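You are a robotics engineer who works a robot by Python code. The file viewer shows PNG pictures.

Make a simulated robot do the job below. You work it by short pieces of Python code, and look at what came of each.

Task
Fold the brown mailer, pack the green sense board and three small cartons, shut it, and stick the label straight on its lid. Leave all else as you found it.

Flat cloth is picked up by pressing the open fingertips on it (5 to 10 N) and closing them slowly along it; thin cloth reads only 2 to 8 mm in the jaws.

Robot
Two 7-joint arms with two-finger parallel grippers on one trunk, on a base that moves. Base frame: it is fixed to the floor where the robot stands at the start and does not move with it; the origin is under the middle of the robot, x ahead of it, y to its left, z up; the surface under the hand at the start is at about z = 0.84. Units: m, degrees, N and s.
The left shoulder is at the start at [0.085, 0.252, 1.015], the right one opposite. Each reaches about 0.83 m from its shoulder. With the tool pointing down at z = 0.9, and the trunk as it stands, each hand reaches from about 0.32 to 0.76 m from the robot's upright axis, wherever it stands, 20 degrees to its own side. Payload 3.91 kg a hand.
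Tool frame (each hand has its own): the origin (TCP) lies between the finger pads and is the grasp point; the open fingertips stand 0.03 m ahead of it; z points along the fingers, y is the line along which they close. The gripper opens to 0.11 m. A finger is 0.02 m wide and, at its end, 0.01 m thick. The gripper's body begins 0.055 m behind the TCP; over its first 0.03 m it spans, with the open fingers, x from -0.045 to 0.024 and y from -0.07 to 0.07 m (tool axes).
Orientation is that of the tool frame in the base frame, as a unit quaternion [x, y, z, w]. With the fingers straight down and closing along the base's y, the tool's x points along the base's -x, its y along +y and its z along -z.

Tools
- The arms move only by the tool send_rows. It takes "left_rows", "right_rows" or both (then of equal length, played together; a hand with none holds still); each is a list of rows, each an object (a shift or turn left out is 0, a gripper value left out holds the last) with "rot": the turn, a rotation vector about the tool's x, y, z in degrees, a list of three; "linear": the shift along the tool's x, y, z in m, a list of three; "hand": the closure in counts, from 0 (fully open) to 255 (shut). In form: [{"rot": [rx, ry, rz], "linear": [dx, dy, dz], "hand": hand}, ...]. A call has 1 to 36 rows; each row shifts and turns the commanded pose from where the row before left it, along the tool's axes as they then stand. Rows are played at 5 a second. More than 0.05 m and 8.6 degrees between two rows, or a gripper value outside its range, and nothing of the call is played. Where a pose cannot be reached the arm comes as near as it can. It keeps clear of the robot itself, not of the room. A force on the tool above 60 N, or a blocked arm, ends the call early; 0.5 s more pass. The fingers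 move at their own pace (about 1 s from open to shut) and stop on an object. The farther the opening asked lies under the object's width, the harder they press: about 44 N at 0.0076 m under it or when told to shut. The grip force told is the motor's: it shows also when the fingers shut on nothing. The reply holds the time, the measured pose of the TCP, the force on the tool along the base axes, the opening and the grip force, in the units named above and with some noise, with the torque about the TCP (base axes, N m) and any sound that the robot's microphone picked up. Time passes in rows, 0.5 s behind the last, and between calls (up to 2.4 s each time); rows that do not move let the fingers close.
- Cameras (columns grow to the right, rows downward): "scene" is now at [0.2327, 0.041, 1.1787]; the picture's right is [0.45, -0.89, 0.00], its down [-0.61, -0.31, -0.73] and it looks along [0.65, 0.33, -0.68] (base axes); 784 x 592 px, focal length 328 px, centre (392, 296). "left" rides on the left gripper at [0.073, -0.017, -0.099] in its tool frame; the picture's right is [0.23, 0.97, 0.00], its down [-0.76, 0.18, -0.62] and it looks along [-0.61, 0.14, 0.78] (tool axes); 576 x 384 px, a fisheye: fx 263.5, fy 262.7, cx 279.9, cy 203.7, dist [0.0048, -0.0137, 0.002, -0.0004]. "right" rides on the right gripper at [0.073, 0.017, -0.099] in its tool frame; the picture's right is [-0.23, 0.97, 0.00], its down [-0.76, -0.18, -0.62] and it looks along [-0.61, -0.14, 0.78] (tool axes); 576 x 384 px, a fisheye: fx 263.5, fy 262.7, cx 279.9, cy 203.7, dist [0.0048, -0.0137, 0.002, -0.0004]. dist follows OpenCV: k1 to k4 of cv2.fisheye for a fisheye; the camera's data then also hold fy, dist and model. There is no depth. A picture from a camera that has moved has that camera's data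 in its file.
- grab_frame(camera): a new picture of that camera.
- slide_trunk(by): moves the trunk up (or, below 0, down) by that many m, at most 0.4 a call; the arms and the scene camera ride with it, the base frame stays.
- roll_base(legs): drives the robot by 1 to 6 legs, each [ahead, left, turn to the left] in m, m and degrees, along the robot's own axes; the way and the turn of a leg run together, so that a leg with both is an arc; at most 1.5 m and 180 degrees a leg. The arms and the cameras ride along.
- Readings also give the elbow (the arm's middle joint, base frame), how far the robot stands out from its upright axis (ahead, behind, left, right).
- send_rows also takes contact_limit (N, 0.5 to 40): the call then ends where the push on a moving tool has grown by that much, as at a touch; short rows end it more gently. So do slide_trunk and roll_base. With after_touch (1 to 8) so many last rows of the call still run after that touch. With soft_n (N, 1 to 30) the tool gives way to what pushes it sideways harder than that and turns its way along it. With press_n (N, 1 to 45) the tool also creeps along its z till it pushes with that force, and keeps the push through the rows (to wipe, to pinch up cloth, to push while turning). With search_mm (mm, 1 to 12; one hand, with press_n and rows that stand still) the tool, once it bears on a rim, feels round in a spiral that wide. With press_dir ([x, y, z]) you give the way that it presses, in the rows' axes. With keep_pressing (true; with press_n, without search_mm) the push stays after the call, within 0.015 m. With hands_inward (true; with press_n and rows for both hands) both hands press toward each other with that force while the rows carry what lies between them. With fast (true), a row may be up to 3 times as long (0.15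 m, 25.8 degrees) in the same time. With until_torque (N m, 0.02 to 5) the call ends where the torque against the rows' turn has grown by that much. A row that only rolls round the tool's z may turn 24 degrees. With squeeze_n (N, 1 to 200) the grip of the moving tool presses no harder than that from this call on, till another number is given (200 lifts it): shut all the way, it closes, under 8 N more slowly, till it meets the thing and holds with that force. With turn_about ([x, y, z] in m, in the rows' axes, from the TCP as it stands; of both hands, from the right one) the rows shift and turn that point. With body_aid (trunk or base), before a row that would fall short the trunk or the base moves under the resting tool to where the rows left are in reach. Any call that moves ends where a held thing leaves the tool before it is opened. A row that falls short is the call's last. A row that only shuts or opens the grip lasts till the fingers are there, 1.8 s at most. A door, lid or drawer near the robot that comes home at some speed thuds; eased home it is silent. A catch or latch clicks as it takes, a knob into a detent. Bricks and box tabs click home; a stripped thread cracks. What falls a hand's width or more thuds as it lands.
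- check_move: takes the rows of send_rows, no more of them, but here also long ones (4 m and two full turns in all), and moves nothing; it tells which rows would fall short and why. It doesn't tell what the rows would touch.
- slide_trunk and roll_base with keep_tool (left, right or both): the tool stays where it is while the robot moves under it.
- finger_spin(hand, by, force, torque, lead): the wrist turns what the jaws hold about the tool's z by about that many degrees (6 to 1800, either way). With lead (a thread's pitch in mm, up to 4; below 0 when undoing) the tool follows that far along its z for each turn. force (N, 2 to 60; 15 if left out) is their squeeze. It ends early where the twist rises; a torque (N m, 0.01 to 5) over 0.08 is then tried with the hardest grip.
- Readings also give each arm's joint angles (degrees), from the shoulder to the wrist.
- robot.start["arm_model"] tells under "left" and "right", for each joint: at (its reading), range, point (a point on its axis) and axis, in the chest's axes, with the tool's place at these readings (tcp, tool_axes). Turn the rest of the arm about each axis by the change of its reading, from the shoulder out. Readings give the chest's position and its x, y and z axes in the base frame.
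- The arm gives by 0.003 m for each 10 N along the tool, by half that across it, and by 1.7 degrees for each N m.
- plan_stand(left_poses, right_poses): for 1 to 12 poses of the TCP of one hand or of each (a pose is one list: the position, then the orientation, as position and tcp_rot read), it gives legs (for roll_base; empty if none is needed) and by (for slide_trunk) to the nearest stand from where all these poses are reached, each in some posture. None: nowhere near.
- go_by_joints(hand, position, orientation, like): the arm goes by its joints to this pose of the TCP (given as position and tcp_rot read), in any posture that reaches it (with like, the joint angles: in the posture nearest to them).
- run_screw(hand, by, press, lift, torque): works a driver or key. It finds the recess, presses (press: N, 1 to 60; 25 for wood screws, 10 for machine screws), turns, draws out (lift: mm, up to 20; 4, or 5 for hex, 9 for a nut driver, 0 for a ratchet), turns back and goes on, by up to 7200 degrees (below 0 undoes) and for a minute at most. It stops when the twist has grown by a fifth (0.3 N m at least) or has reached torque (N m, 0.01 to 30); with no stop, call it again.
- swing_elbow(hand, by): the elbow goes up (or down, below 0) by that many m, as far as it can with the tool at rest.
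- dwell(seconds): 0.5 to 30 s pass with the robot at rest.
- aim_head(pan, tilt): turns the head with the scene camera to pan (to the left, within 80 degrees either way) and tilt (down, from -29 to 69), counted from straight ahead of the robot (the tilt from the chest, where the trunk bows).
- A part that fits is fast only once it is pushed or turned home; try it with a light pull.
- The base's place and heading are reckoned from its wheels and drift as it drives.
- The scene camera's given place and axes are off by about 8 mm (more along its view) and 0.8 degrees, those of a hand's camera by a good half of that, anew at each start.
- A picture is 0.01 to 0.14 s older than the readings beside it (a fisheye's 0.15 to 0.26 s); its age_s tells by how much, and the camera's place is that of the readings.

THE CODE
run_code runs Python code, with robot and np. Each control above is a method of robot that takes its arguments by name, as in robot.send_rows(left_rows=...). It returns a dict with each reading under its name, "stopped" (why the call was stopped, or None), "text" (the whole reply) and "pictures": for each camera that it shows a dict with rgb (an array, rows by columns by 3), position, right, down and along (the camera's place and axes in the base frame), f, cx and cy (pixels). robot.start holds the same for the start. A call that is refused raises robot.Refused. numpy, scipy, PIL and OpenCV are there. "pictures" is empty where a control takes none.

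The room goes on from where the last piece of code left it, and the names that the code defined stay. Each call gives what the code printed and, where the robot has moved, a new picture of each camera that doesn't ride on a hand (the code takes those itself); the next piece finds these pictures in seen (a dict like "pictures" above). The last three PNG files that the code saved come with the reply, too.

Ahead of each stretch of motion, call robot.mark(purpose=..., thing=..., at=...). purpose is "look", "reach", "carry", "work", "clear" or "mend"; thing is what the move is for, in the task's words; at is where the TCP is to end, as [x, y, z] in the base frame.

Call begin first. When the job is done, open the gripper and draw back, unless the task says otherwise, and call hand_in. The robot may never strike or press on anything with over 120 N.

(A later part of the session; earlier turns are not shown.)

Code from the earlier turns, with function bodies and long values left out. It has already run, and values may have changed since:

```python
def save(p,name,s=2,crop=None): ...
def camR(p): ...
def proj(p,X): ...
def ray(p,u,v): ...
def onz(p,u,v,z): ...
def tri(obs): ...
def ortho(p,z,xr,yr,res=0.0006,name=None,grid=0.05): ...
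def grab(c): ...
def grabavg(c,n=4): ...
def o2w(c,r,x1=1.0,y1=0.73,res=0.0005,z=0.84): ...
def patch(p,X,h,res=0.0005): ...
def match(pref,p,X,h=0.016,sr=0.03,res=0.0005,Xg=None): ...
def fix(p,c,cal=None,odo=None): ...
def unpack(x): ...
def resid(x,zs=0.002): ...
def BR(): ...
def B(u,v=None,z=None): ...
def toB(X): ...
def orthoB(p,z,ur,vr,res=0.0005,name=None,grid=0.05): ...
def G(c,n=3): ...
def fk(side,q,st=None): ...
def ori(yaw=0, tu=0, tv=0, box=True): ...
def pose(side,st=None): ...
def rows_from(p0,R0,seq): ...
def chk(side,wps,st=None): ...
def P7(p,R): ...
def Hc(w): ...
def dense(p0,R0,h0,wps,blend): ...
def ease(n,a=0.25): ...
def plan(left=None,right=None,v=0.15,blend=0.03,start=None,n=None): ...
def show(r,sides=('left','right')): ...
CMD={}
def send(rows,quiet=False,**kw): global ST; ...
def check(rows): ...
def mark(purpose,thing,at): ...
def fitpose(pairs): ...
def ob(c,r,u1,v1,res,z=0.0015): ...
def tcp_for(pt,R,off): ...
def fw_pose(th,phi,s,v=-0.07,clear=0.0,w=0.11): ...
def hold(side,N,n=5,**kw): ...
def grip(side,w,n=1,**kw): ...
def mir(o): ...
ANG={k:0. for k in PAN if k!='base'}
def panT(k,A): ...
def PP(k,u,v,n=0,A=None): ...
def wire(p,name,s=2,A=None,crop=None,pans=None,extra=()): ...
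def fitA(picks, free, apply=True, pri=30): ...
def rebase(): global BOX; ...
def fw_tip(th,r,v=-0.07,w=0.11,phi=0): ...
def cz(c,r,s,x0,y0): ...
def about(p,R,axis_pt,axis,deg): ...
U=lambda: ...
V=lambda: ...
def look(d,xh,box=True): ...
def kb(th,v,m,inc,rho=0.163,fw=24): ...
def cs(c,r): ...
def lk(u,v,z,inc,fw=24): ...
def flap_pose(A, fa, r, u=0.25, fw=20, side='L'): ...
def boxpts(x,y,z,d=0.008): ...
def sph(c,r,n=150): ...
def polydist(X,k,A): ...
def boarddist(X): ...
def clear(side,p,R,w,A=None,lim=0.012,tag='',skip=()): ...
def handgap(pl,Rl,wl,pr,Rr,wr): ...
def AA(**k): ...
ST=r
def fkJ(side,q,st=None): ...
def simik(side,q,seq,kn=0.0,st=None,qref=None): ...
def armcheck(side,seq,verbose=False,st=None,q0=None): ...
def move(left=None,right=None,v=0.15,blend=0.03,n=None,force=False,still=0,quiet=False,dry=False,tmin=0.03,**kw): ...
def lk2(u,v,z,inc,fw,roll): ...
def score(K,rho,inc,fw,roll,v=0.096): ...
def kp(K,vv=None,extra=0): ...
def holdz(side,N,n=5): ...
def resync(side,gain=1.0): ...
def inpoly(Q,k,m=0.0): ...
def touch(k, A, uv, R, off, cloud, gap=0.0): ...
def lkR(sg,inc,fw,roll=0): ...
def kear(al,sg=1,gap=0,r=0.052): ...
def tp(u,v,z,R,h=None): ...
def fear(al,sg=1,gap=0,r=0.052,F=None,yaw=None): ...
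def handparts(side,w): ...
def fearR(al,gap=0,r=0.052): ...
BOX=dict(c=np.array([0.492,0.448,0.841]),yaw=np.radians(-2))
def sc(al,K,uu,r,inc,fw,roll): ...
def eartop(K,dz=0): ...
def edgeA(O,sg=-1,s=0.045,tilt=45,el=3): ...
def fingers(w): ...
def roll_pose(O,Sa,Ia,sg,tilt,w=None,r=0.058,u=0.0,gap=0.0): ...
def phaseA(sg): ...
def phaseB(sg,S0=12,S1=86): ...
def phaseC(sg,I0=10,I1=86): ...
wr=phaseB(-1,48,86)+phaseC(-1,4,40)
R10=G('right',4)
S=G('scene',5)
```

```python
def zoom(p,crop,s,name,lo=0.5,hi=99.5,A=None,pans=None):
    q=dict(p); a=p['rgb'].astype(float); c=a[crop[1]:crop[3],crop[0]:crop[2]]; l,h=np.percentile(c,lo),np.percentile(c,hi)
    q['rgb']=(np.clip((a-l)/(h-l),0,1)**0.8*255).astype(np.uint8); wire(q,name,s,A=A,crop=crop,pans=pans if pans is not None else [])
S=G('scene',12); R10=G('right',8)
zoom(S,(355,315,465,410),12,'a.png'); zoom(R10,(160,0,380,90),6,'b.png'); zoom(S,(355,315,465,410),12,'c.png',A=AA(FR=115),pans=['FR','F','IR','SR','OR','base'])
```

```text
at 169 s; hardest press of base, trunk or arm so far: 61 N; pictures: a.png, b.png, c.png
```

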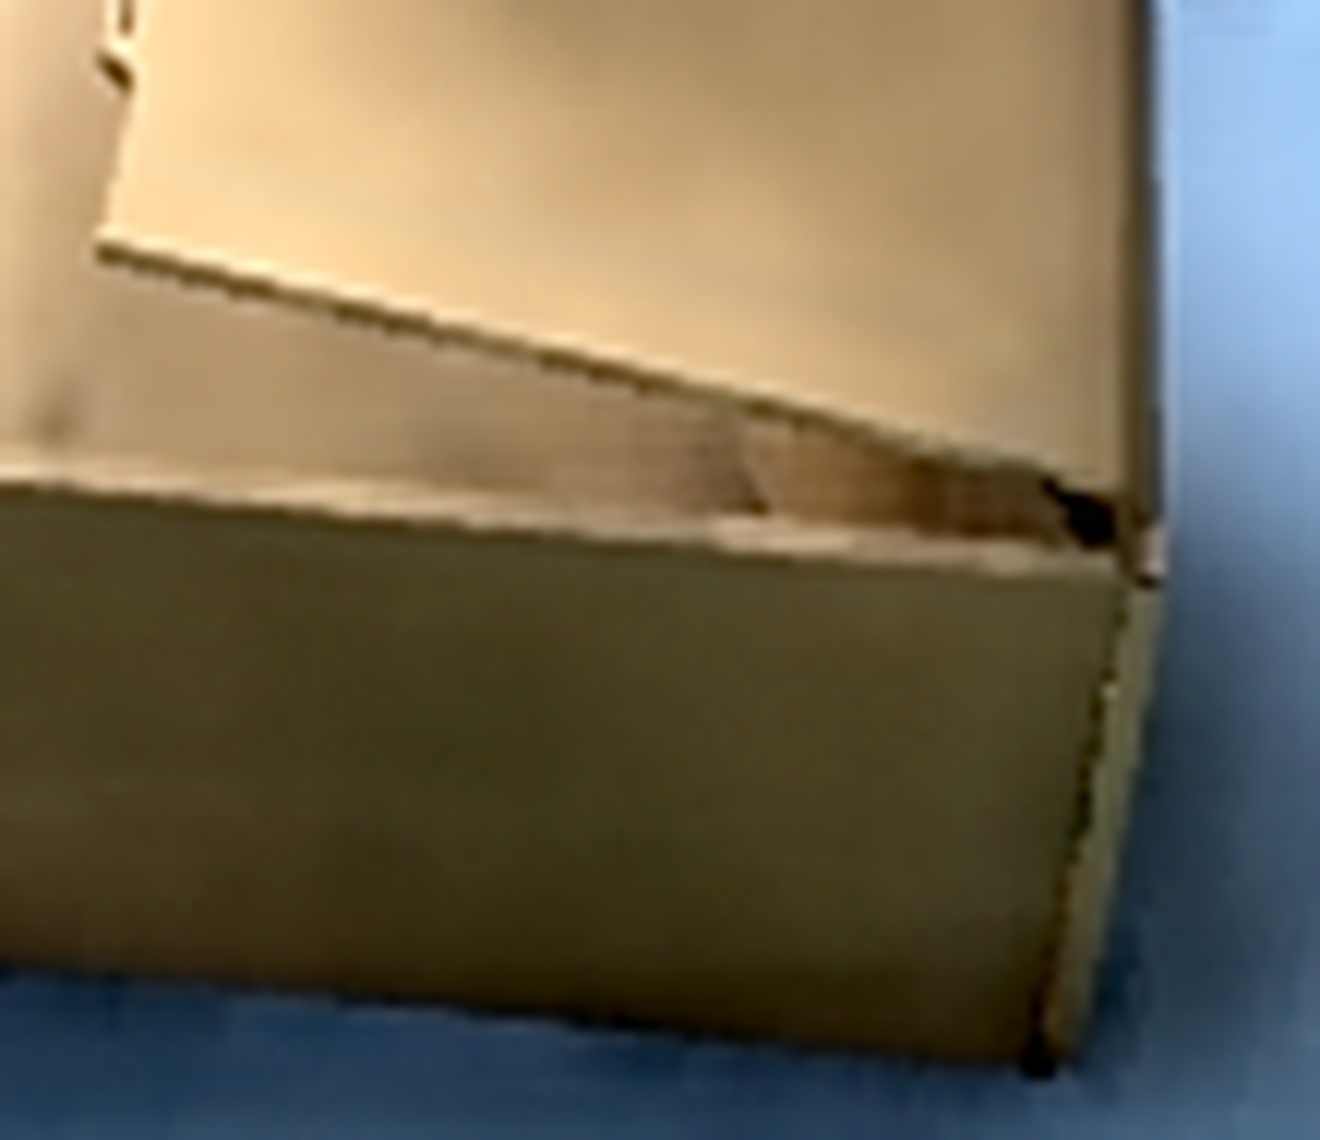

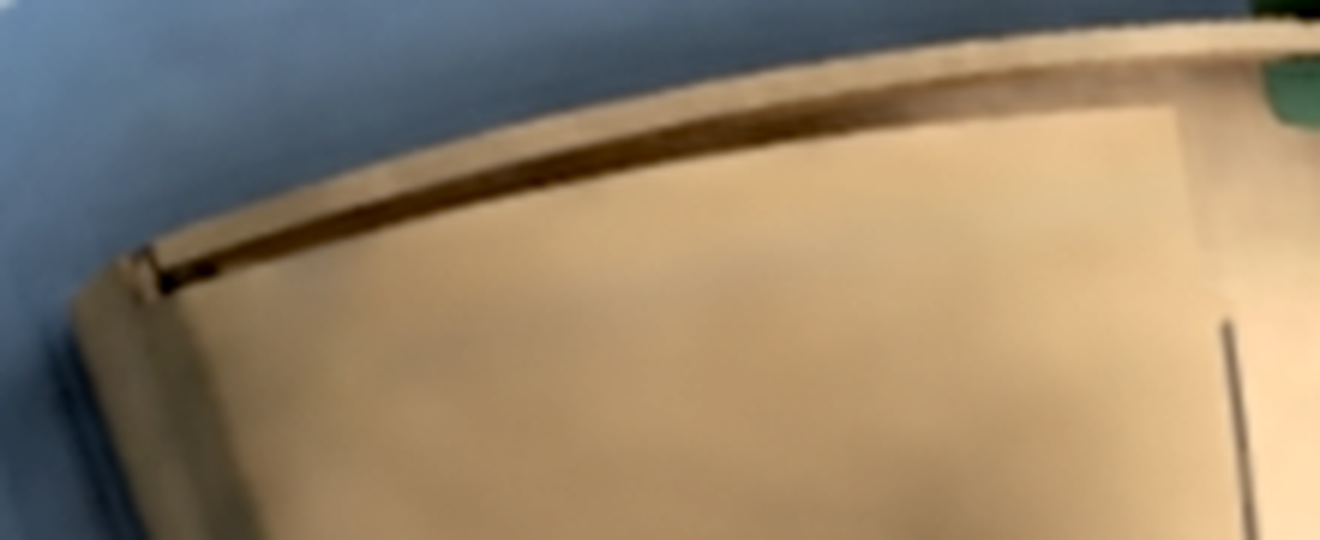

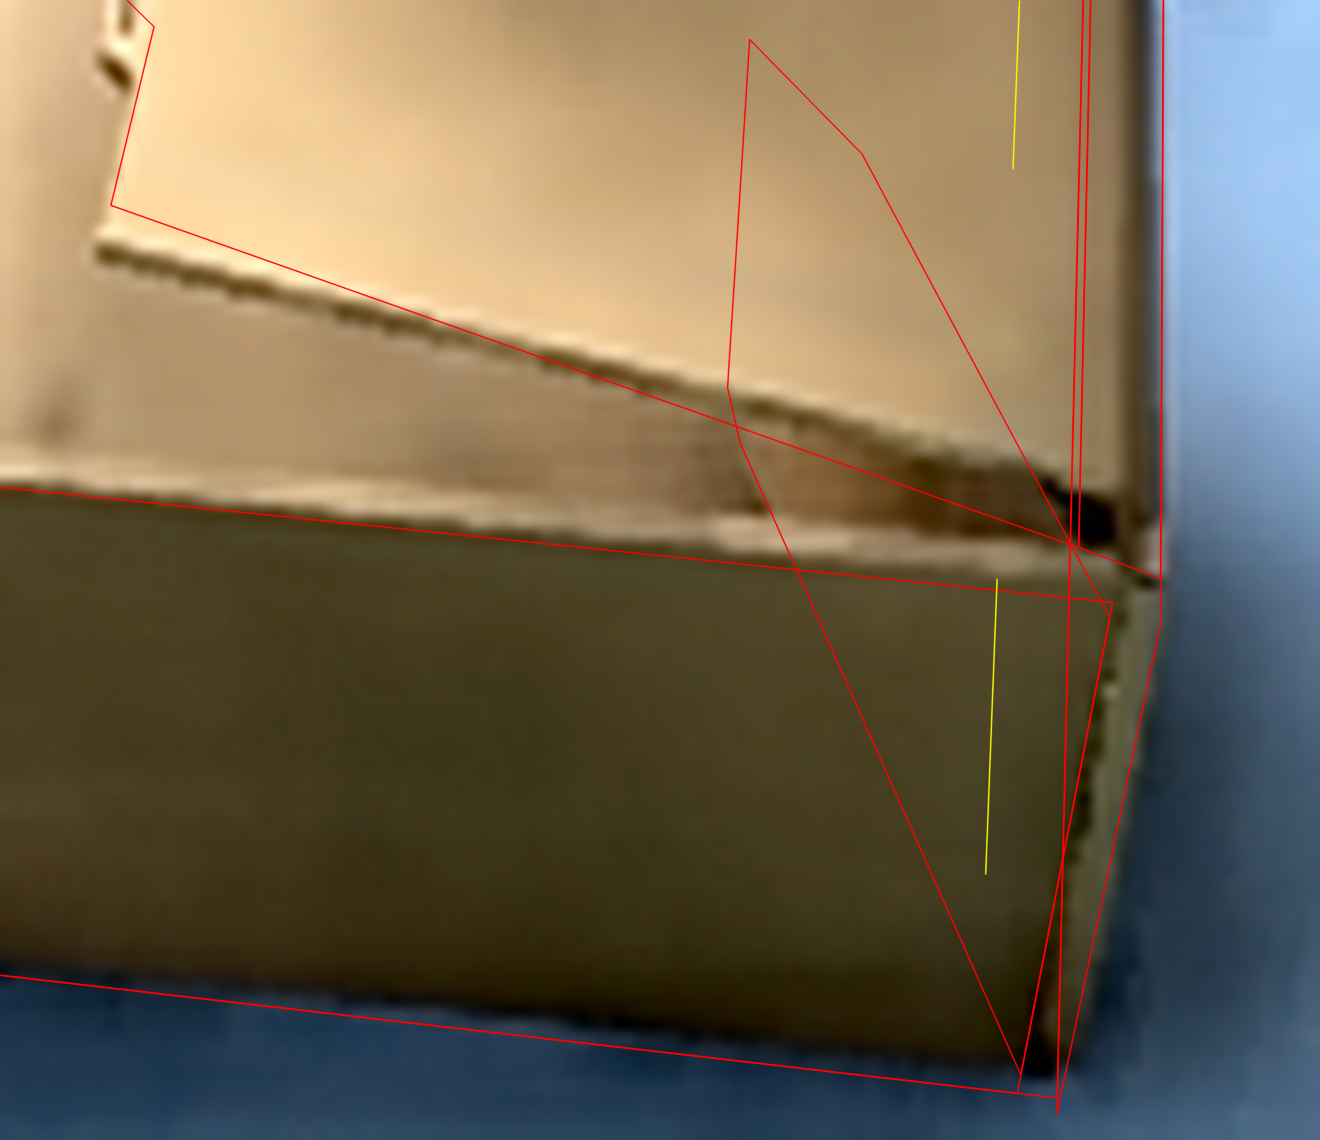

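```python
ps=G('scene'); pl=G('left'); pr=G('right')
save(ps,'s.png',2); save(pl,'l.png',2); save(pr,'r.png',2)
```

```text
at 169 s; hardest press of base, trunk or arm so far: 61 N; pictures: s.png, l.png, r.png
```

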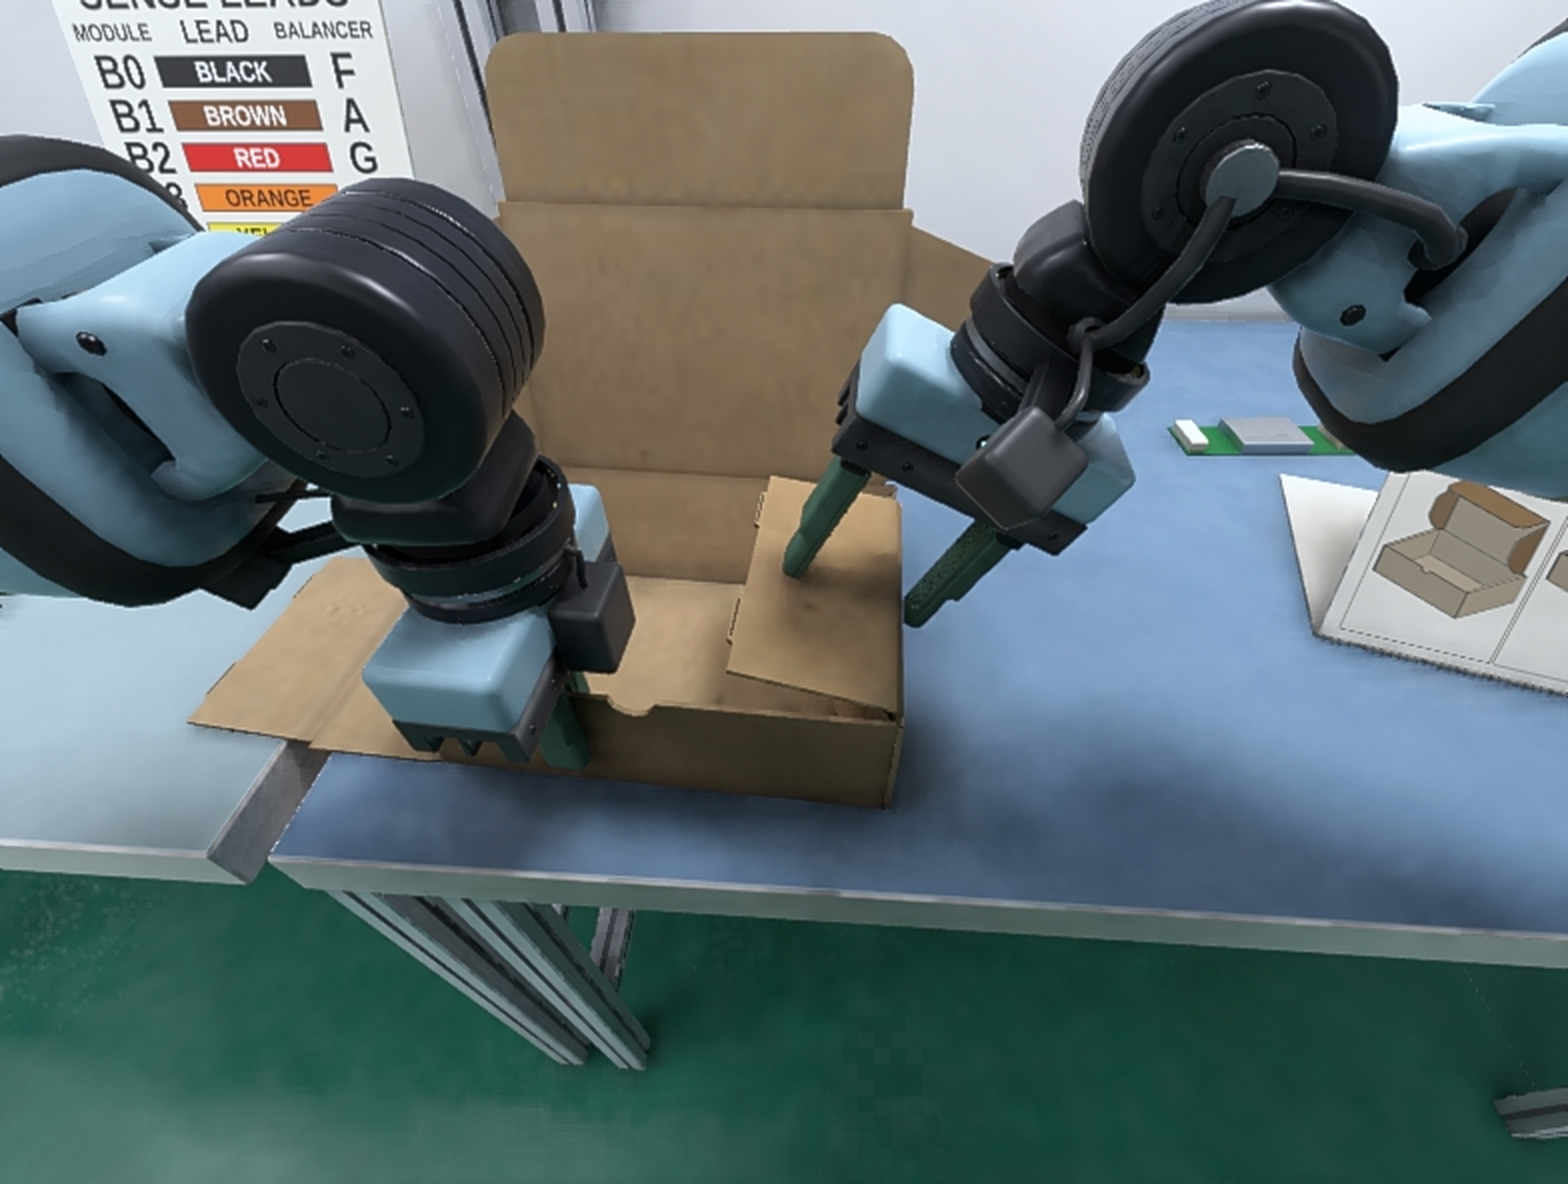

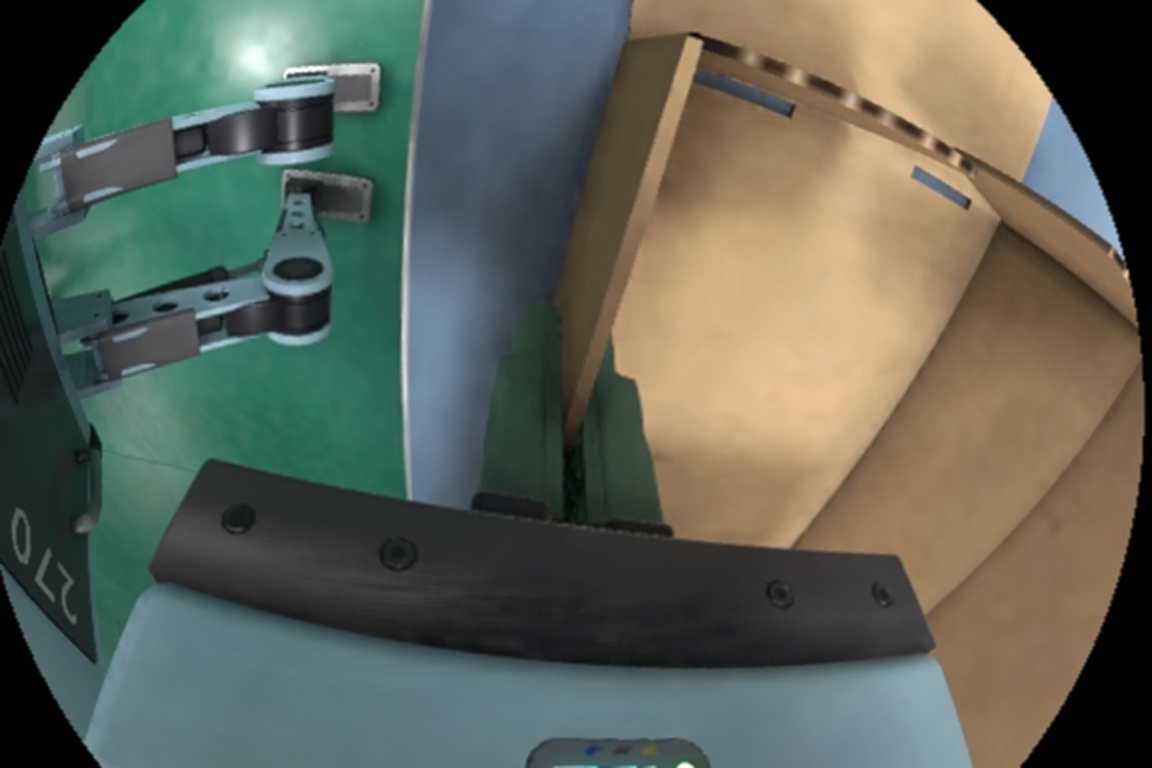

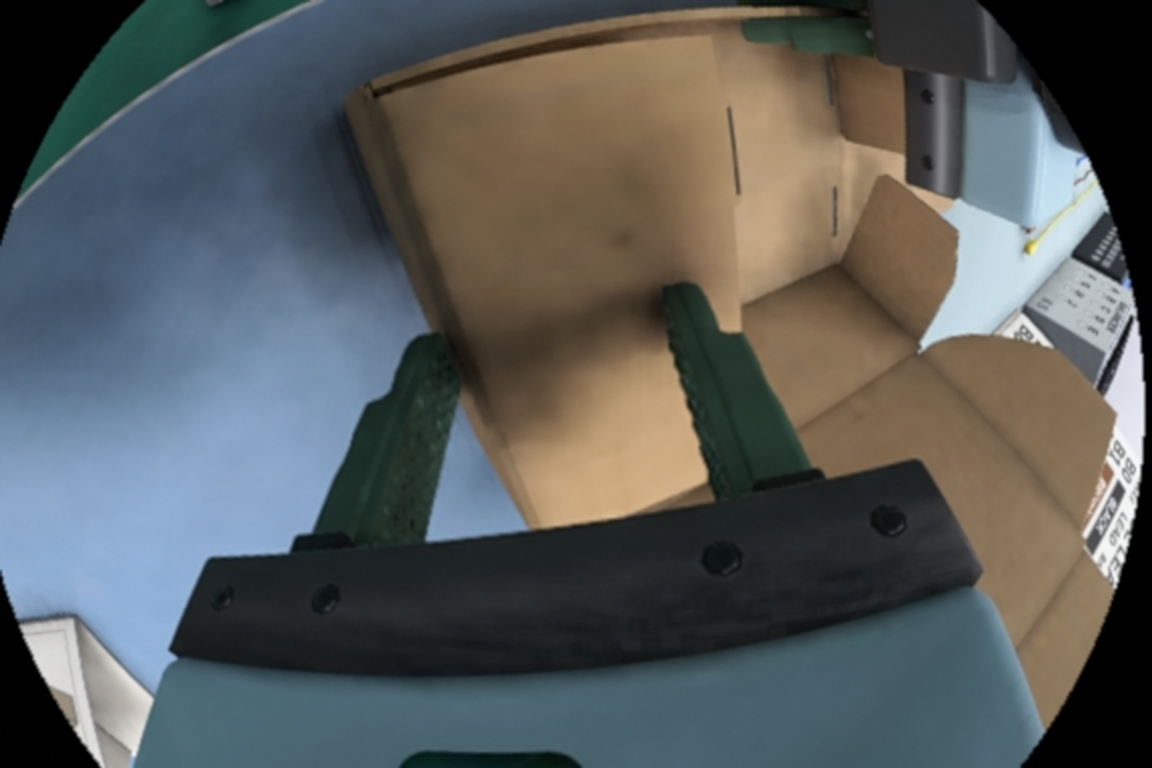

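```python
ps=G('scene',6); pr=G('right',6)
zoom(ps,(340,220,480,420),6,'s.png')
zoom(pr,(150,0,400,120),5,'r.png')
zoom(ps,(340,220,480,420),6,'s2.png',A=AA(FR=115,SR=35,IR=35),pans=['base','F','FR','OR','SR','IR','KR'])
```

```text
at 169 s; hardest press of base, trunk or arm so far: 61 N; pictures: s.png, r.png, s2.png
```

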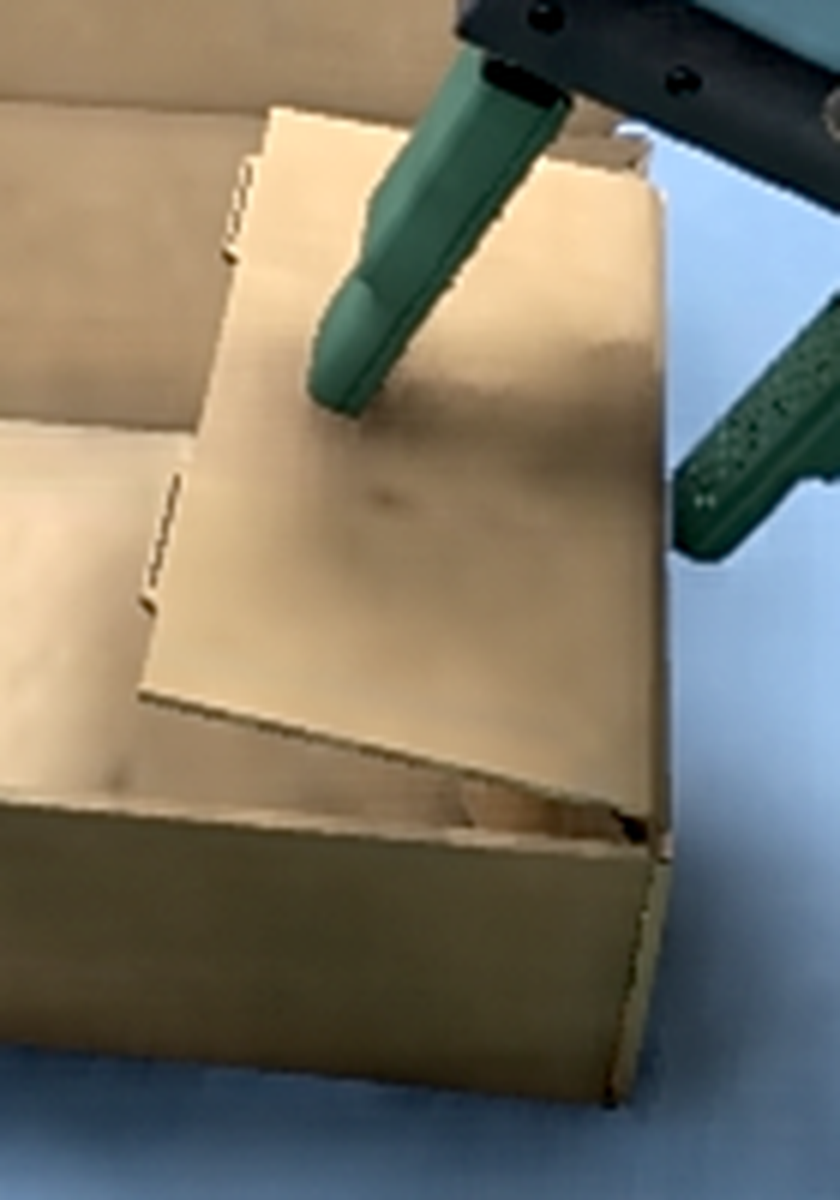

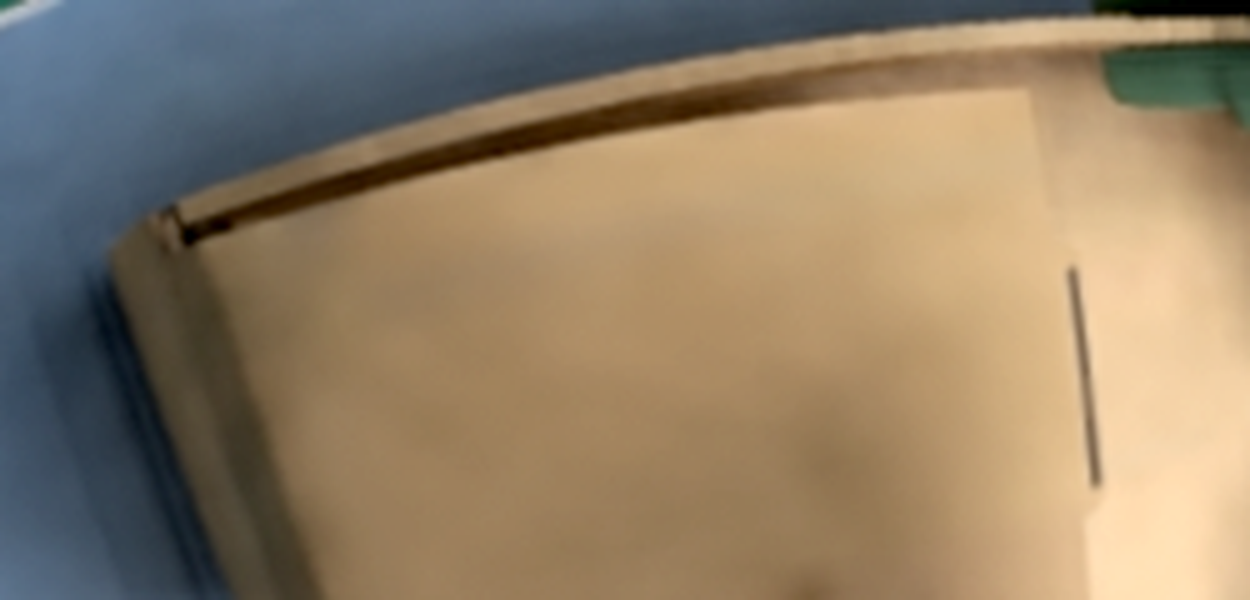

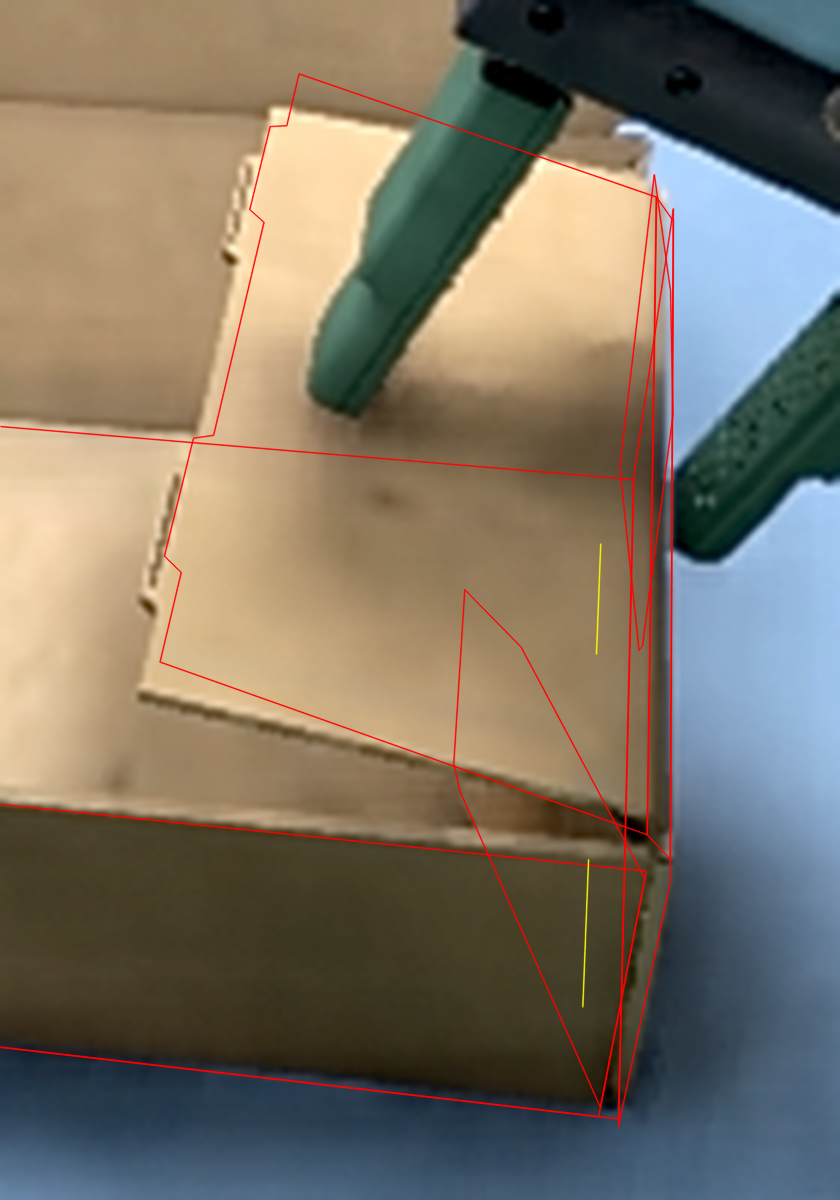

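```python
print(ST['text'])
resync('left'); resync('right')
print(toB(CMD['right'][0]), toB(CMD['left'][0]))
for O,S_,I_ in [(90,35,45),(90,30,30),(86,27,24),(78,25,22),(68,25,22)]:
    for w in (None,0.078):
        x=roll_pose(O,S_,I_,-1,30,w,0.060,0.003)
        print(O,S_,I_,toB(x[0]).round(4),round(x[4],4))
fitA([(ps,'IR',-0.073,-0.287,(340+138/6)*2,(220+692/6)*2),(ps,'IR',0.073,-0.287,(340+272/6)*2,(220+108/6)*2),(ps,'F',-0.157,-0.122,(340+645/6)*2,(220+850/6)*2),(ps,'base',-0.0785,-0.1255,(340+622/6)*2,(220+1103/6)*2),(ps,'OR',-0.08,-0.204,(340+668/6)*2,(220+856/6)*2)],['IR','OR','F','du','dv'],apply=False)
```

```text
time_s: 168.8
left_position: [0.4163, 0.4921, 0.8996]
left_tcp_rot: [0.716, 0.698, 0.003, -0.003]
left_force: [0.1, 1.8, 3.7]
left_torque: [-0.1, 0.06, 0.09]
left_width: 0.0027
left_grip_force: 43.8
left_joint angles: [130.2, 39.5, -82.0, 123.4, 99.8, -97.5, -7.0]
left_elbow: [0.3562, 0.7909, 1.0461]
right_position: [0.4901, 0.3401, 0.9504]
right_tcp_rot: [0.015, 0.977, 0.212, 0.012]
right_force: [0.3, -7.3, 8.5]
right_torque: [0.26, 0.0, 0.06]
right_width: 0.0603
right_grip_force: 0.8
right_joint angles: [129.6, 26.6, -77.2, 103.3, -79.1, 79.2, -99.8]
right_elbow: [0.3956, -0.0227, 1.047]
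right joints allow a turn about the tool's z of: [290.0, -70.0]
trunk travel left (down, up): [-0.277, 0.238]
robot x, y, heading: [-0.0037, 0.3474, 0.1]
stands out: [0.533, 0.319, 0.507, 0.441]
chest position: [0.0686, 0.3478, 1.0282]
chest axes: [[0.8209, 0.0038, -0.571], [-0.0042, 1.0, 0.0005], [0.571, 0.002, 0.8209]]
head pan, tilt: [4.9, 44.9]
hardest press of base, trunk or arm so far: 61 N
stops so far: 2, the hardest at 63 N
stopped in row 15 (right hand): the force on the tool passed its limit at 63 N (the readings are from after the stop); the commanded pose is now the measured one
[ 0.0033 -0.1077  0.1056] [-0.0757  0.0398  0.0569]
90 35 45 [ 0.003  -0.1114  0.1046] 0.0695
90 35 45 [ 0.003  -0.115   0.1025] 0.078
90 30 30 [ 0.003  -0.0936  0.1378] 0.0106
90 30 30 [ 0.003  -0.1228  0.1209] 0.078
86 27 24 [ 0.003  -0.114   0.1469] 0.022
86 27 24 [ 0.003  -0.1382  0.1329] 0.078
78 25 22 [ 0.003  -0.1367  0.1543] 0.022
78 25 22 [ 0.003  -0.161   0.1403] 0.078
68 25 22 [ 0.003  -0.1612  0.1555] 0.022
68 25 22 [ 0.003  -0.1854  0.1415] 0.078
{'IR': 11.8, 'OR': 90.3, 'F': 90.0, 'du': 3.5, 'dv': -0.3} res px [0.7 0.8 0.4 0.8 0.8]
at 169 s; hardest press of base, trunk or arm so far: 61 N; pictures: none, as the robot has not moved
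```

```python
BOX['c']=B(0.0035,0,0)
way=[roll_pose(O,S_,I_,-1,30,0.084,0.060,0.0)[:3] for O,S_,I_ in [(89,30,32),(85,27,24),(76,25,22)]]
mark('mend','brown mailer: right side wall',way[-1][0])
r=move(right=way,v=0.08,blend=0.01,still=2)
ps=G('scene',4); pr=G('right',4)
zoom(ps,(340,180,520,420),5,'s.png'); save(pr,'r.png',2)
```

```text
right p [0.4886, 0.2828, 0.9838] B [ 0.0004 -0.1665  0.1428] F [-0.5, -0.4, 0.4] T [0.02, -0.02, 0.05] w 0.0837 g 0.1 q [129.2, 36.0, -71.8, 106.5, -73.1, 81.6, -104.5]
   >> right joints allow a turn about the tool's z of: [300.0, -70.0] | hardest press of base, trunk or arm so far: 61 N | stops so far: 2, the hardest at 63 N
   err right [0.4 1.9 3.4] mm [-1.9  0.1  0.1] elbow [0.3725, -0.0735, 1.0482]
at 171 s; hardest press of base, trunk or arm so far: 61 N; pictures: scene, s.png, r.png
```

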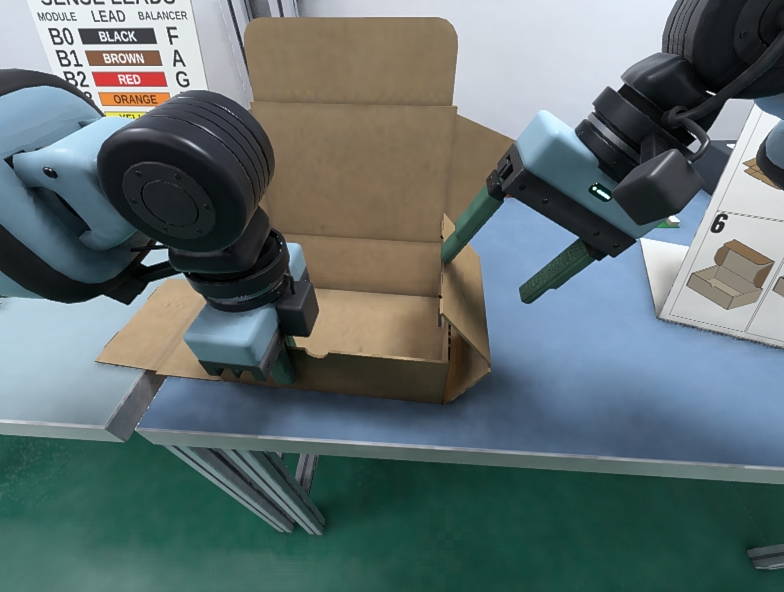

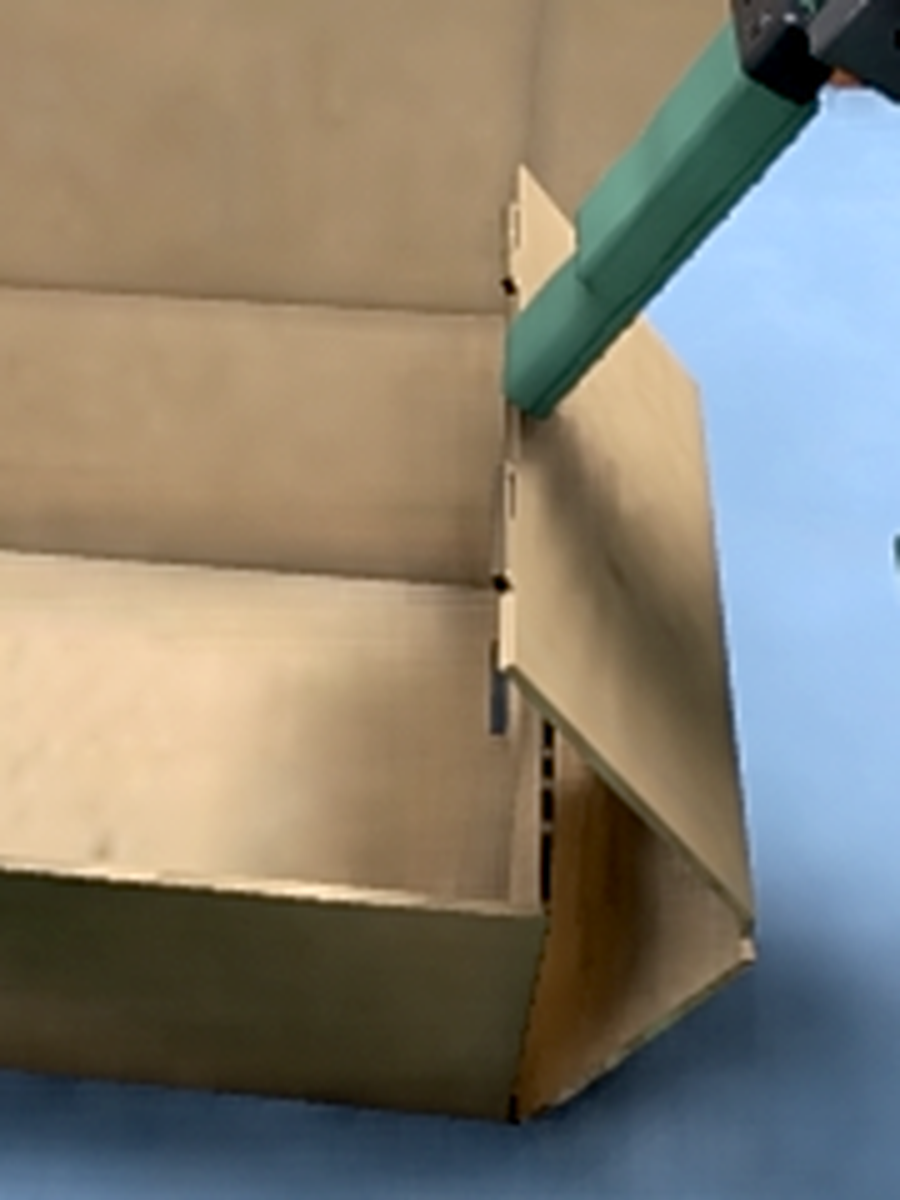

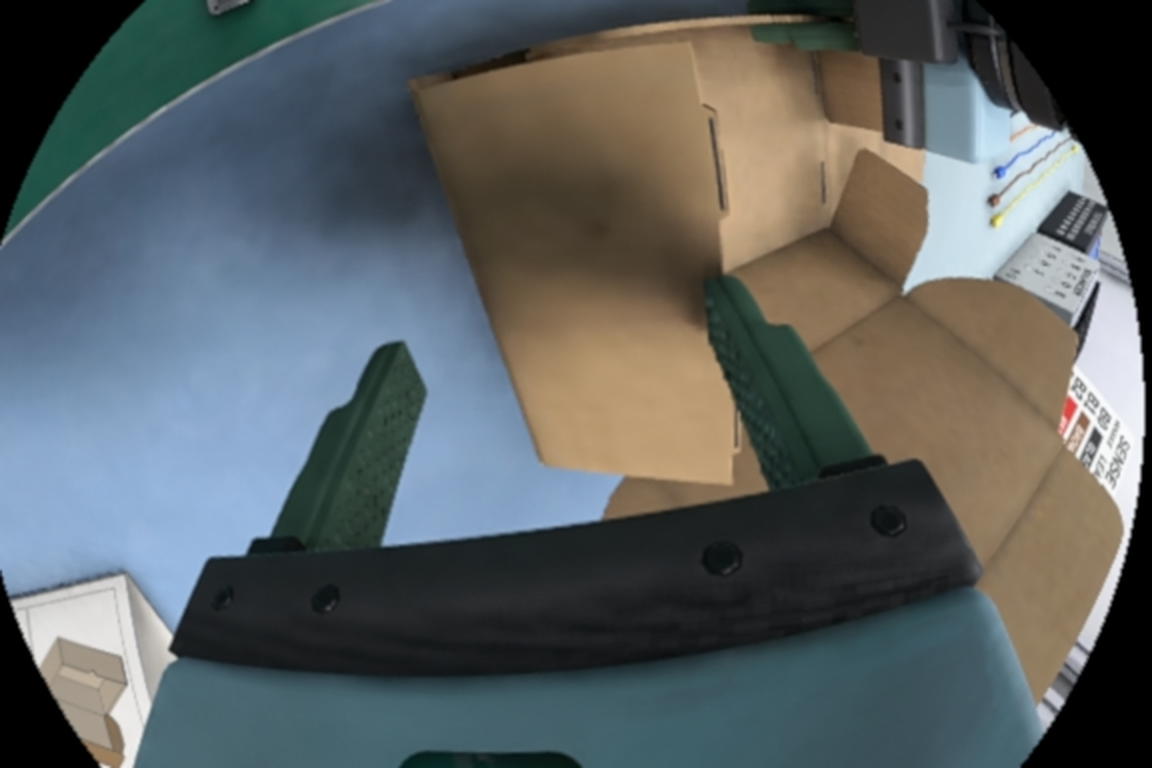

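```python
ps=G('scene',8); pr=G('right',6)
def z2(c,r,crop,s): return (crop[0]+c/s)*2,(crop[1]+r/s)*2
cr=(340,180,520,420)
fitA([(ps,'IR',-0.073,-0.287,*z2(507,668,cr,5)),(ps,'IR',0.073,-0.287,*z2(520,166,cr,5)),(ps,'F',-0.157,-0.122,*z2(545,912,cr,5)),(ps,'base',-0.0785,-0.1255,*z2(522,1120,cr,5)),(ps,'OR',-0.08,-0.204,*z2(752,958,cr,5)),(ps,'SR',-0.076,-0.211,*z2(750,922,cr,5)),(ps,'SR',0.076,-0.211,*z2(695,385,cr,5)),
 (pr,'IR',-0.073,-0.287,691,43),(pr,'IR',0.073,-0.287,732,484),(pr,'SR',0.076,-0.211,541,462),(pr,'OR',-0.08,-0.204,410,81)],['IR','SR','OR','F','du','dv'])
zoom(ps,(420,290,500,410),10,'s.png')
zoom(ps,(340,180,520,420),5,'s2.png',A=AA(FR=89),pans=['base','F','FR','OR','SR','IR','KR','K'])
wire(pr,'r.png',2)
```

```text
{'IR': 35.7, 'SR': 26.5, 'OR': 67.0, 'F': 90.7, 'du': -1.2, 'dv': -1.2} res px [1.7 0.4 0.5 0.7 3.2 1.9 0.2 3.6 2.5 3.  0.5]
at 171 s; hardest press of base, trunk or arm so far: 61 N; pictures: s.png, s2.png, r.png
```

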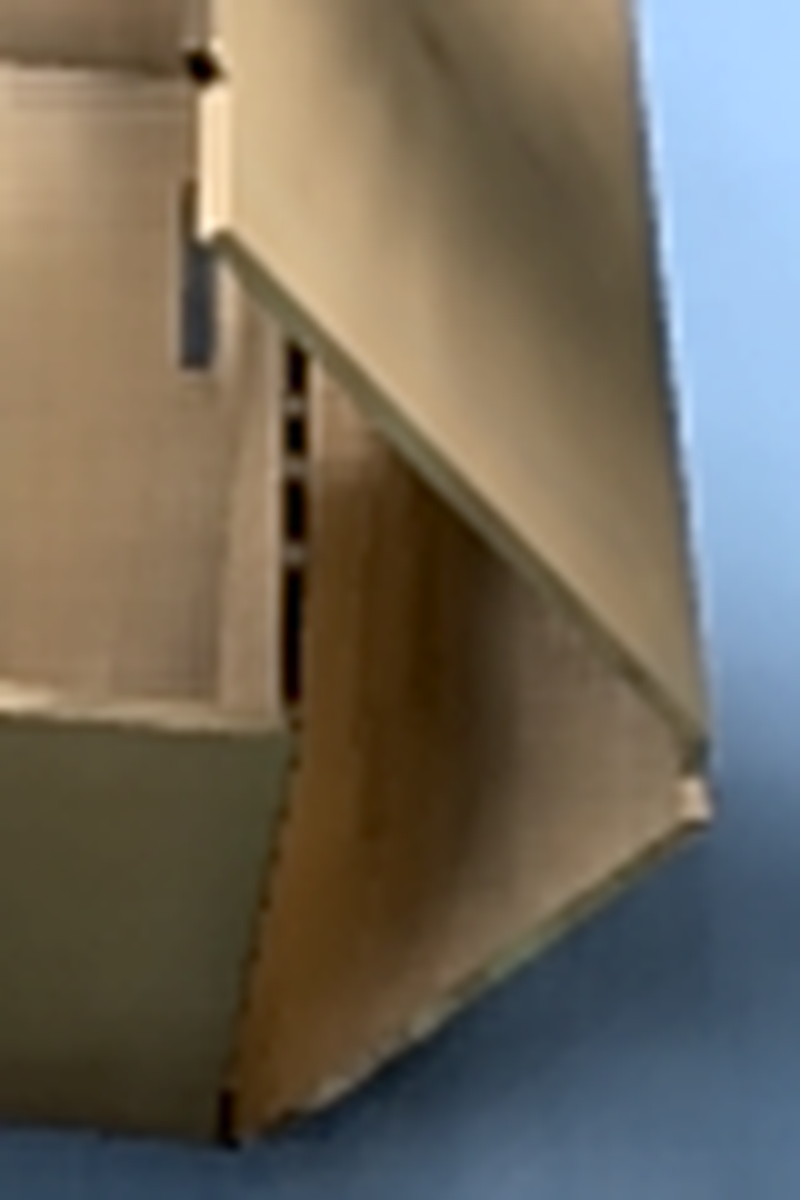

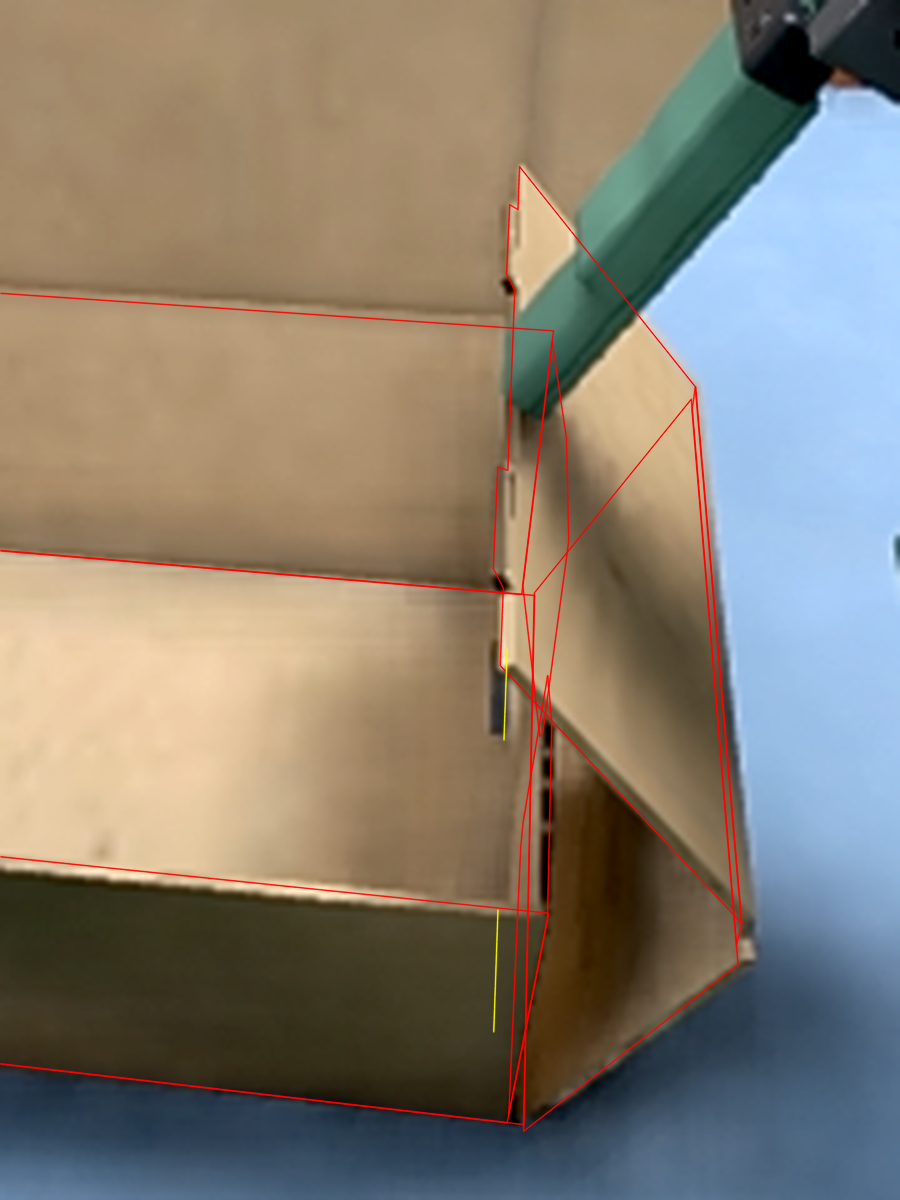

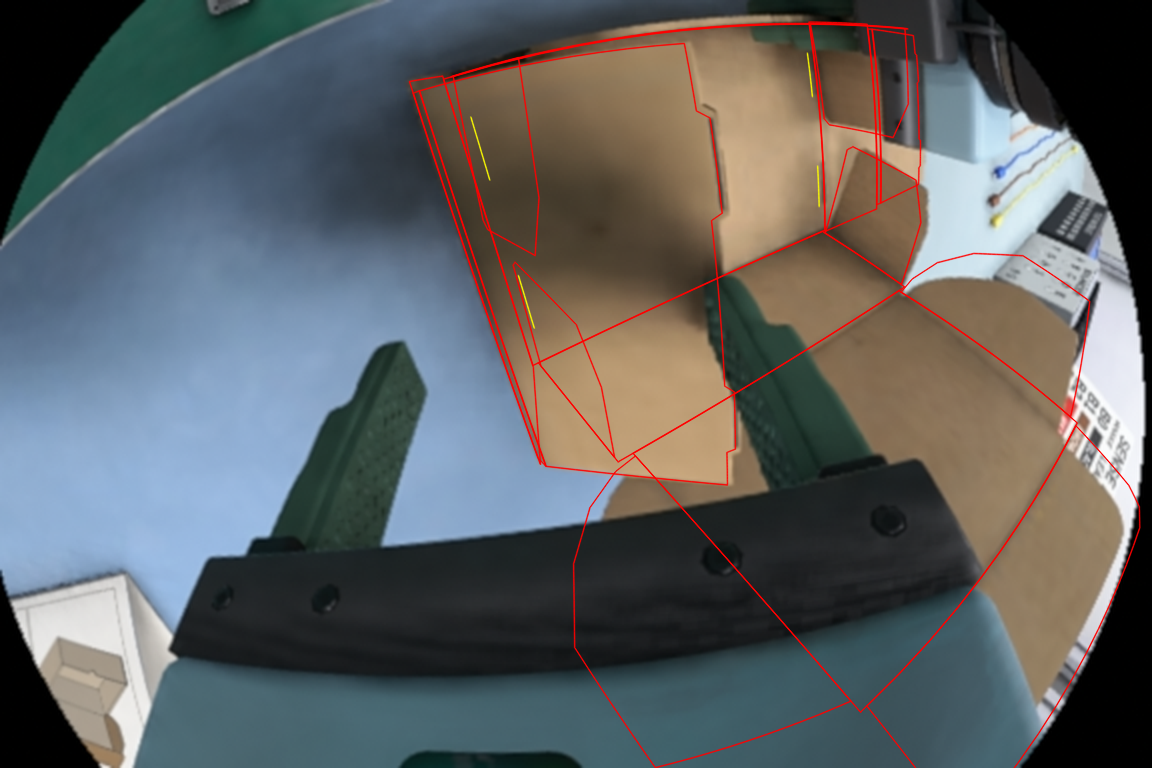

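```python
ANG.update(du=-0.5,dv=-0.7,FR=89,KR=88,F=90)
def rp2(O,tot,tilt,r,marg,sg=-1,wmax=0.09,u=0.0,fs=0.43):
    S_=min(fs*tot,88); I_=tot-S_
    w=roll_pose(O,S_,I_,sg,tilt,None,r,u)[4]
    w=min(w+marg,wmax)
    return roll_pose(O,S_,I_,sg,tilt,w,r,u)
way=[roll_pose(76,27,36,-1,30,0.084,0.066)[:3],roll_pose(84,27,37,-1,30,0.082,0.064)[:3],roll_pose(88,30,40,-1,30,0.080,0.063)[:3],rp2(88,79,30,0.062,0.003)[:3]]
for w_ in way: print(toB(w_[0]).round(4),w_[2])
print(rp2(88,79,30,0.062,0.003)[4])
mark('work','brown mailer: right side wall',way[-1][0])
r=move(right=way,v=0.05,blend=0.01,still=2)
ps=G('scene',6); pr=G('right',4)
zoom(ps,(340,200,520,420),5,'s.png'); save(pr,'r.png',2)
```

```text
[-0.0005 -0.15    0.1319] 60.272727272727266
[-0.0005 -0.1322  0.124 ] 64.9090909090909
[-0.0005 -0.1209  0.1147] 69.54545454545455
[-0.0005 -0.1154  0.1072] 85.71990973862441
0.07302278403431889
right p [0.489, 0.3329, 0.9501] B [-0.001  -0.1164  0.1091] F [1.9, 0.2, 3.7] T [0.21, 0.0, -0.05] w 0.0734 g 1.3 q [126.4, 29.8, -75.4, 105.6, -78.8, 75.4, -101.1]
   >> right joints allow a turn about the tool's z of: [300.0, -70.0] | hardest press of base, trunk or arm so far: 61 N | stops so far: 2, the hardest at 63 N
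   err right [-0.5 -1.   1.9] mm [-0.6 -0.3 -0.1] elbow [0.3881, -0.0407, 1.0357]
at 173 s; hardest press of base, trunk or arm so far: 61 N; pictures: scene, s.png, r.png
```

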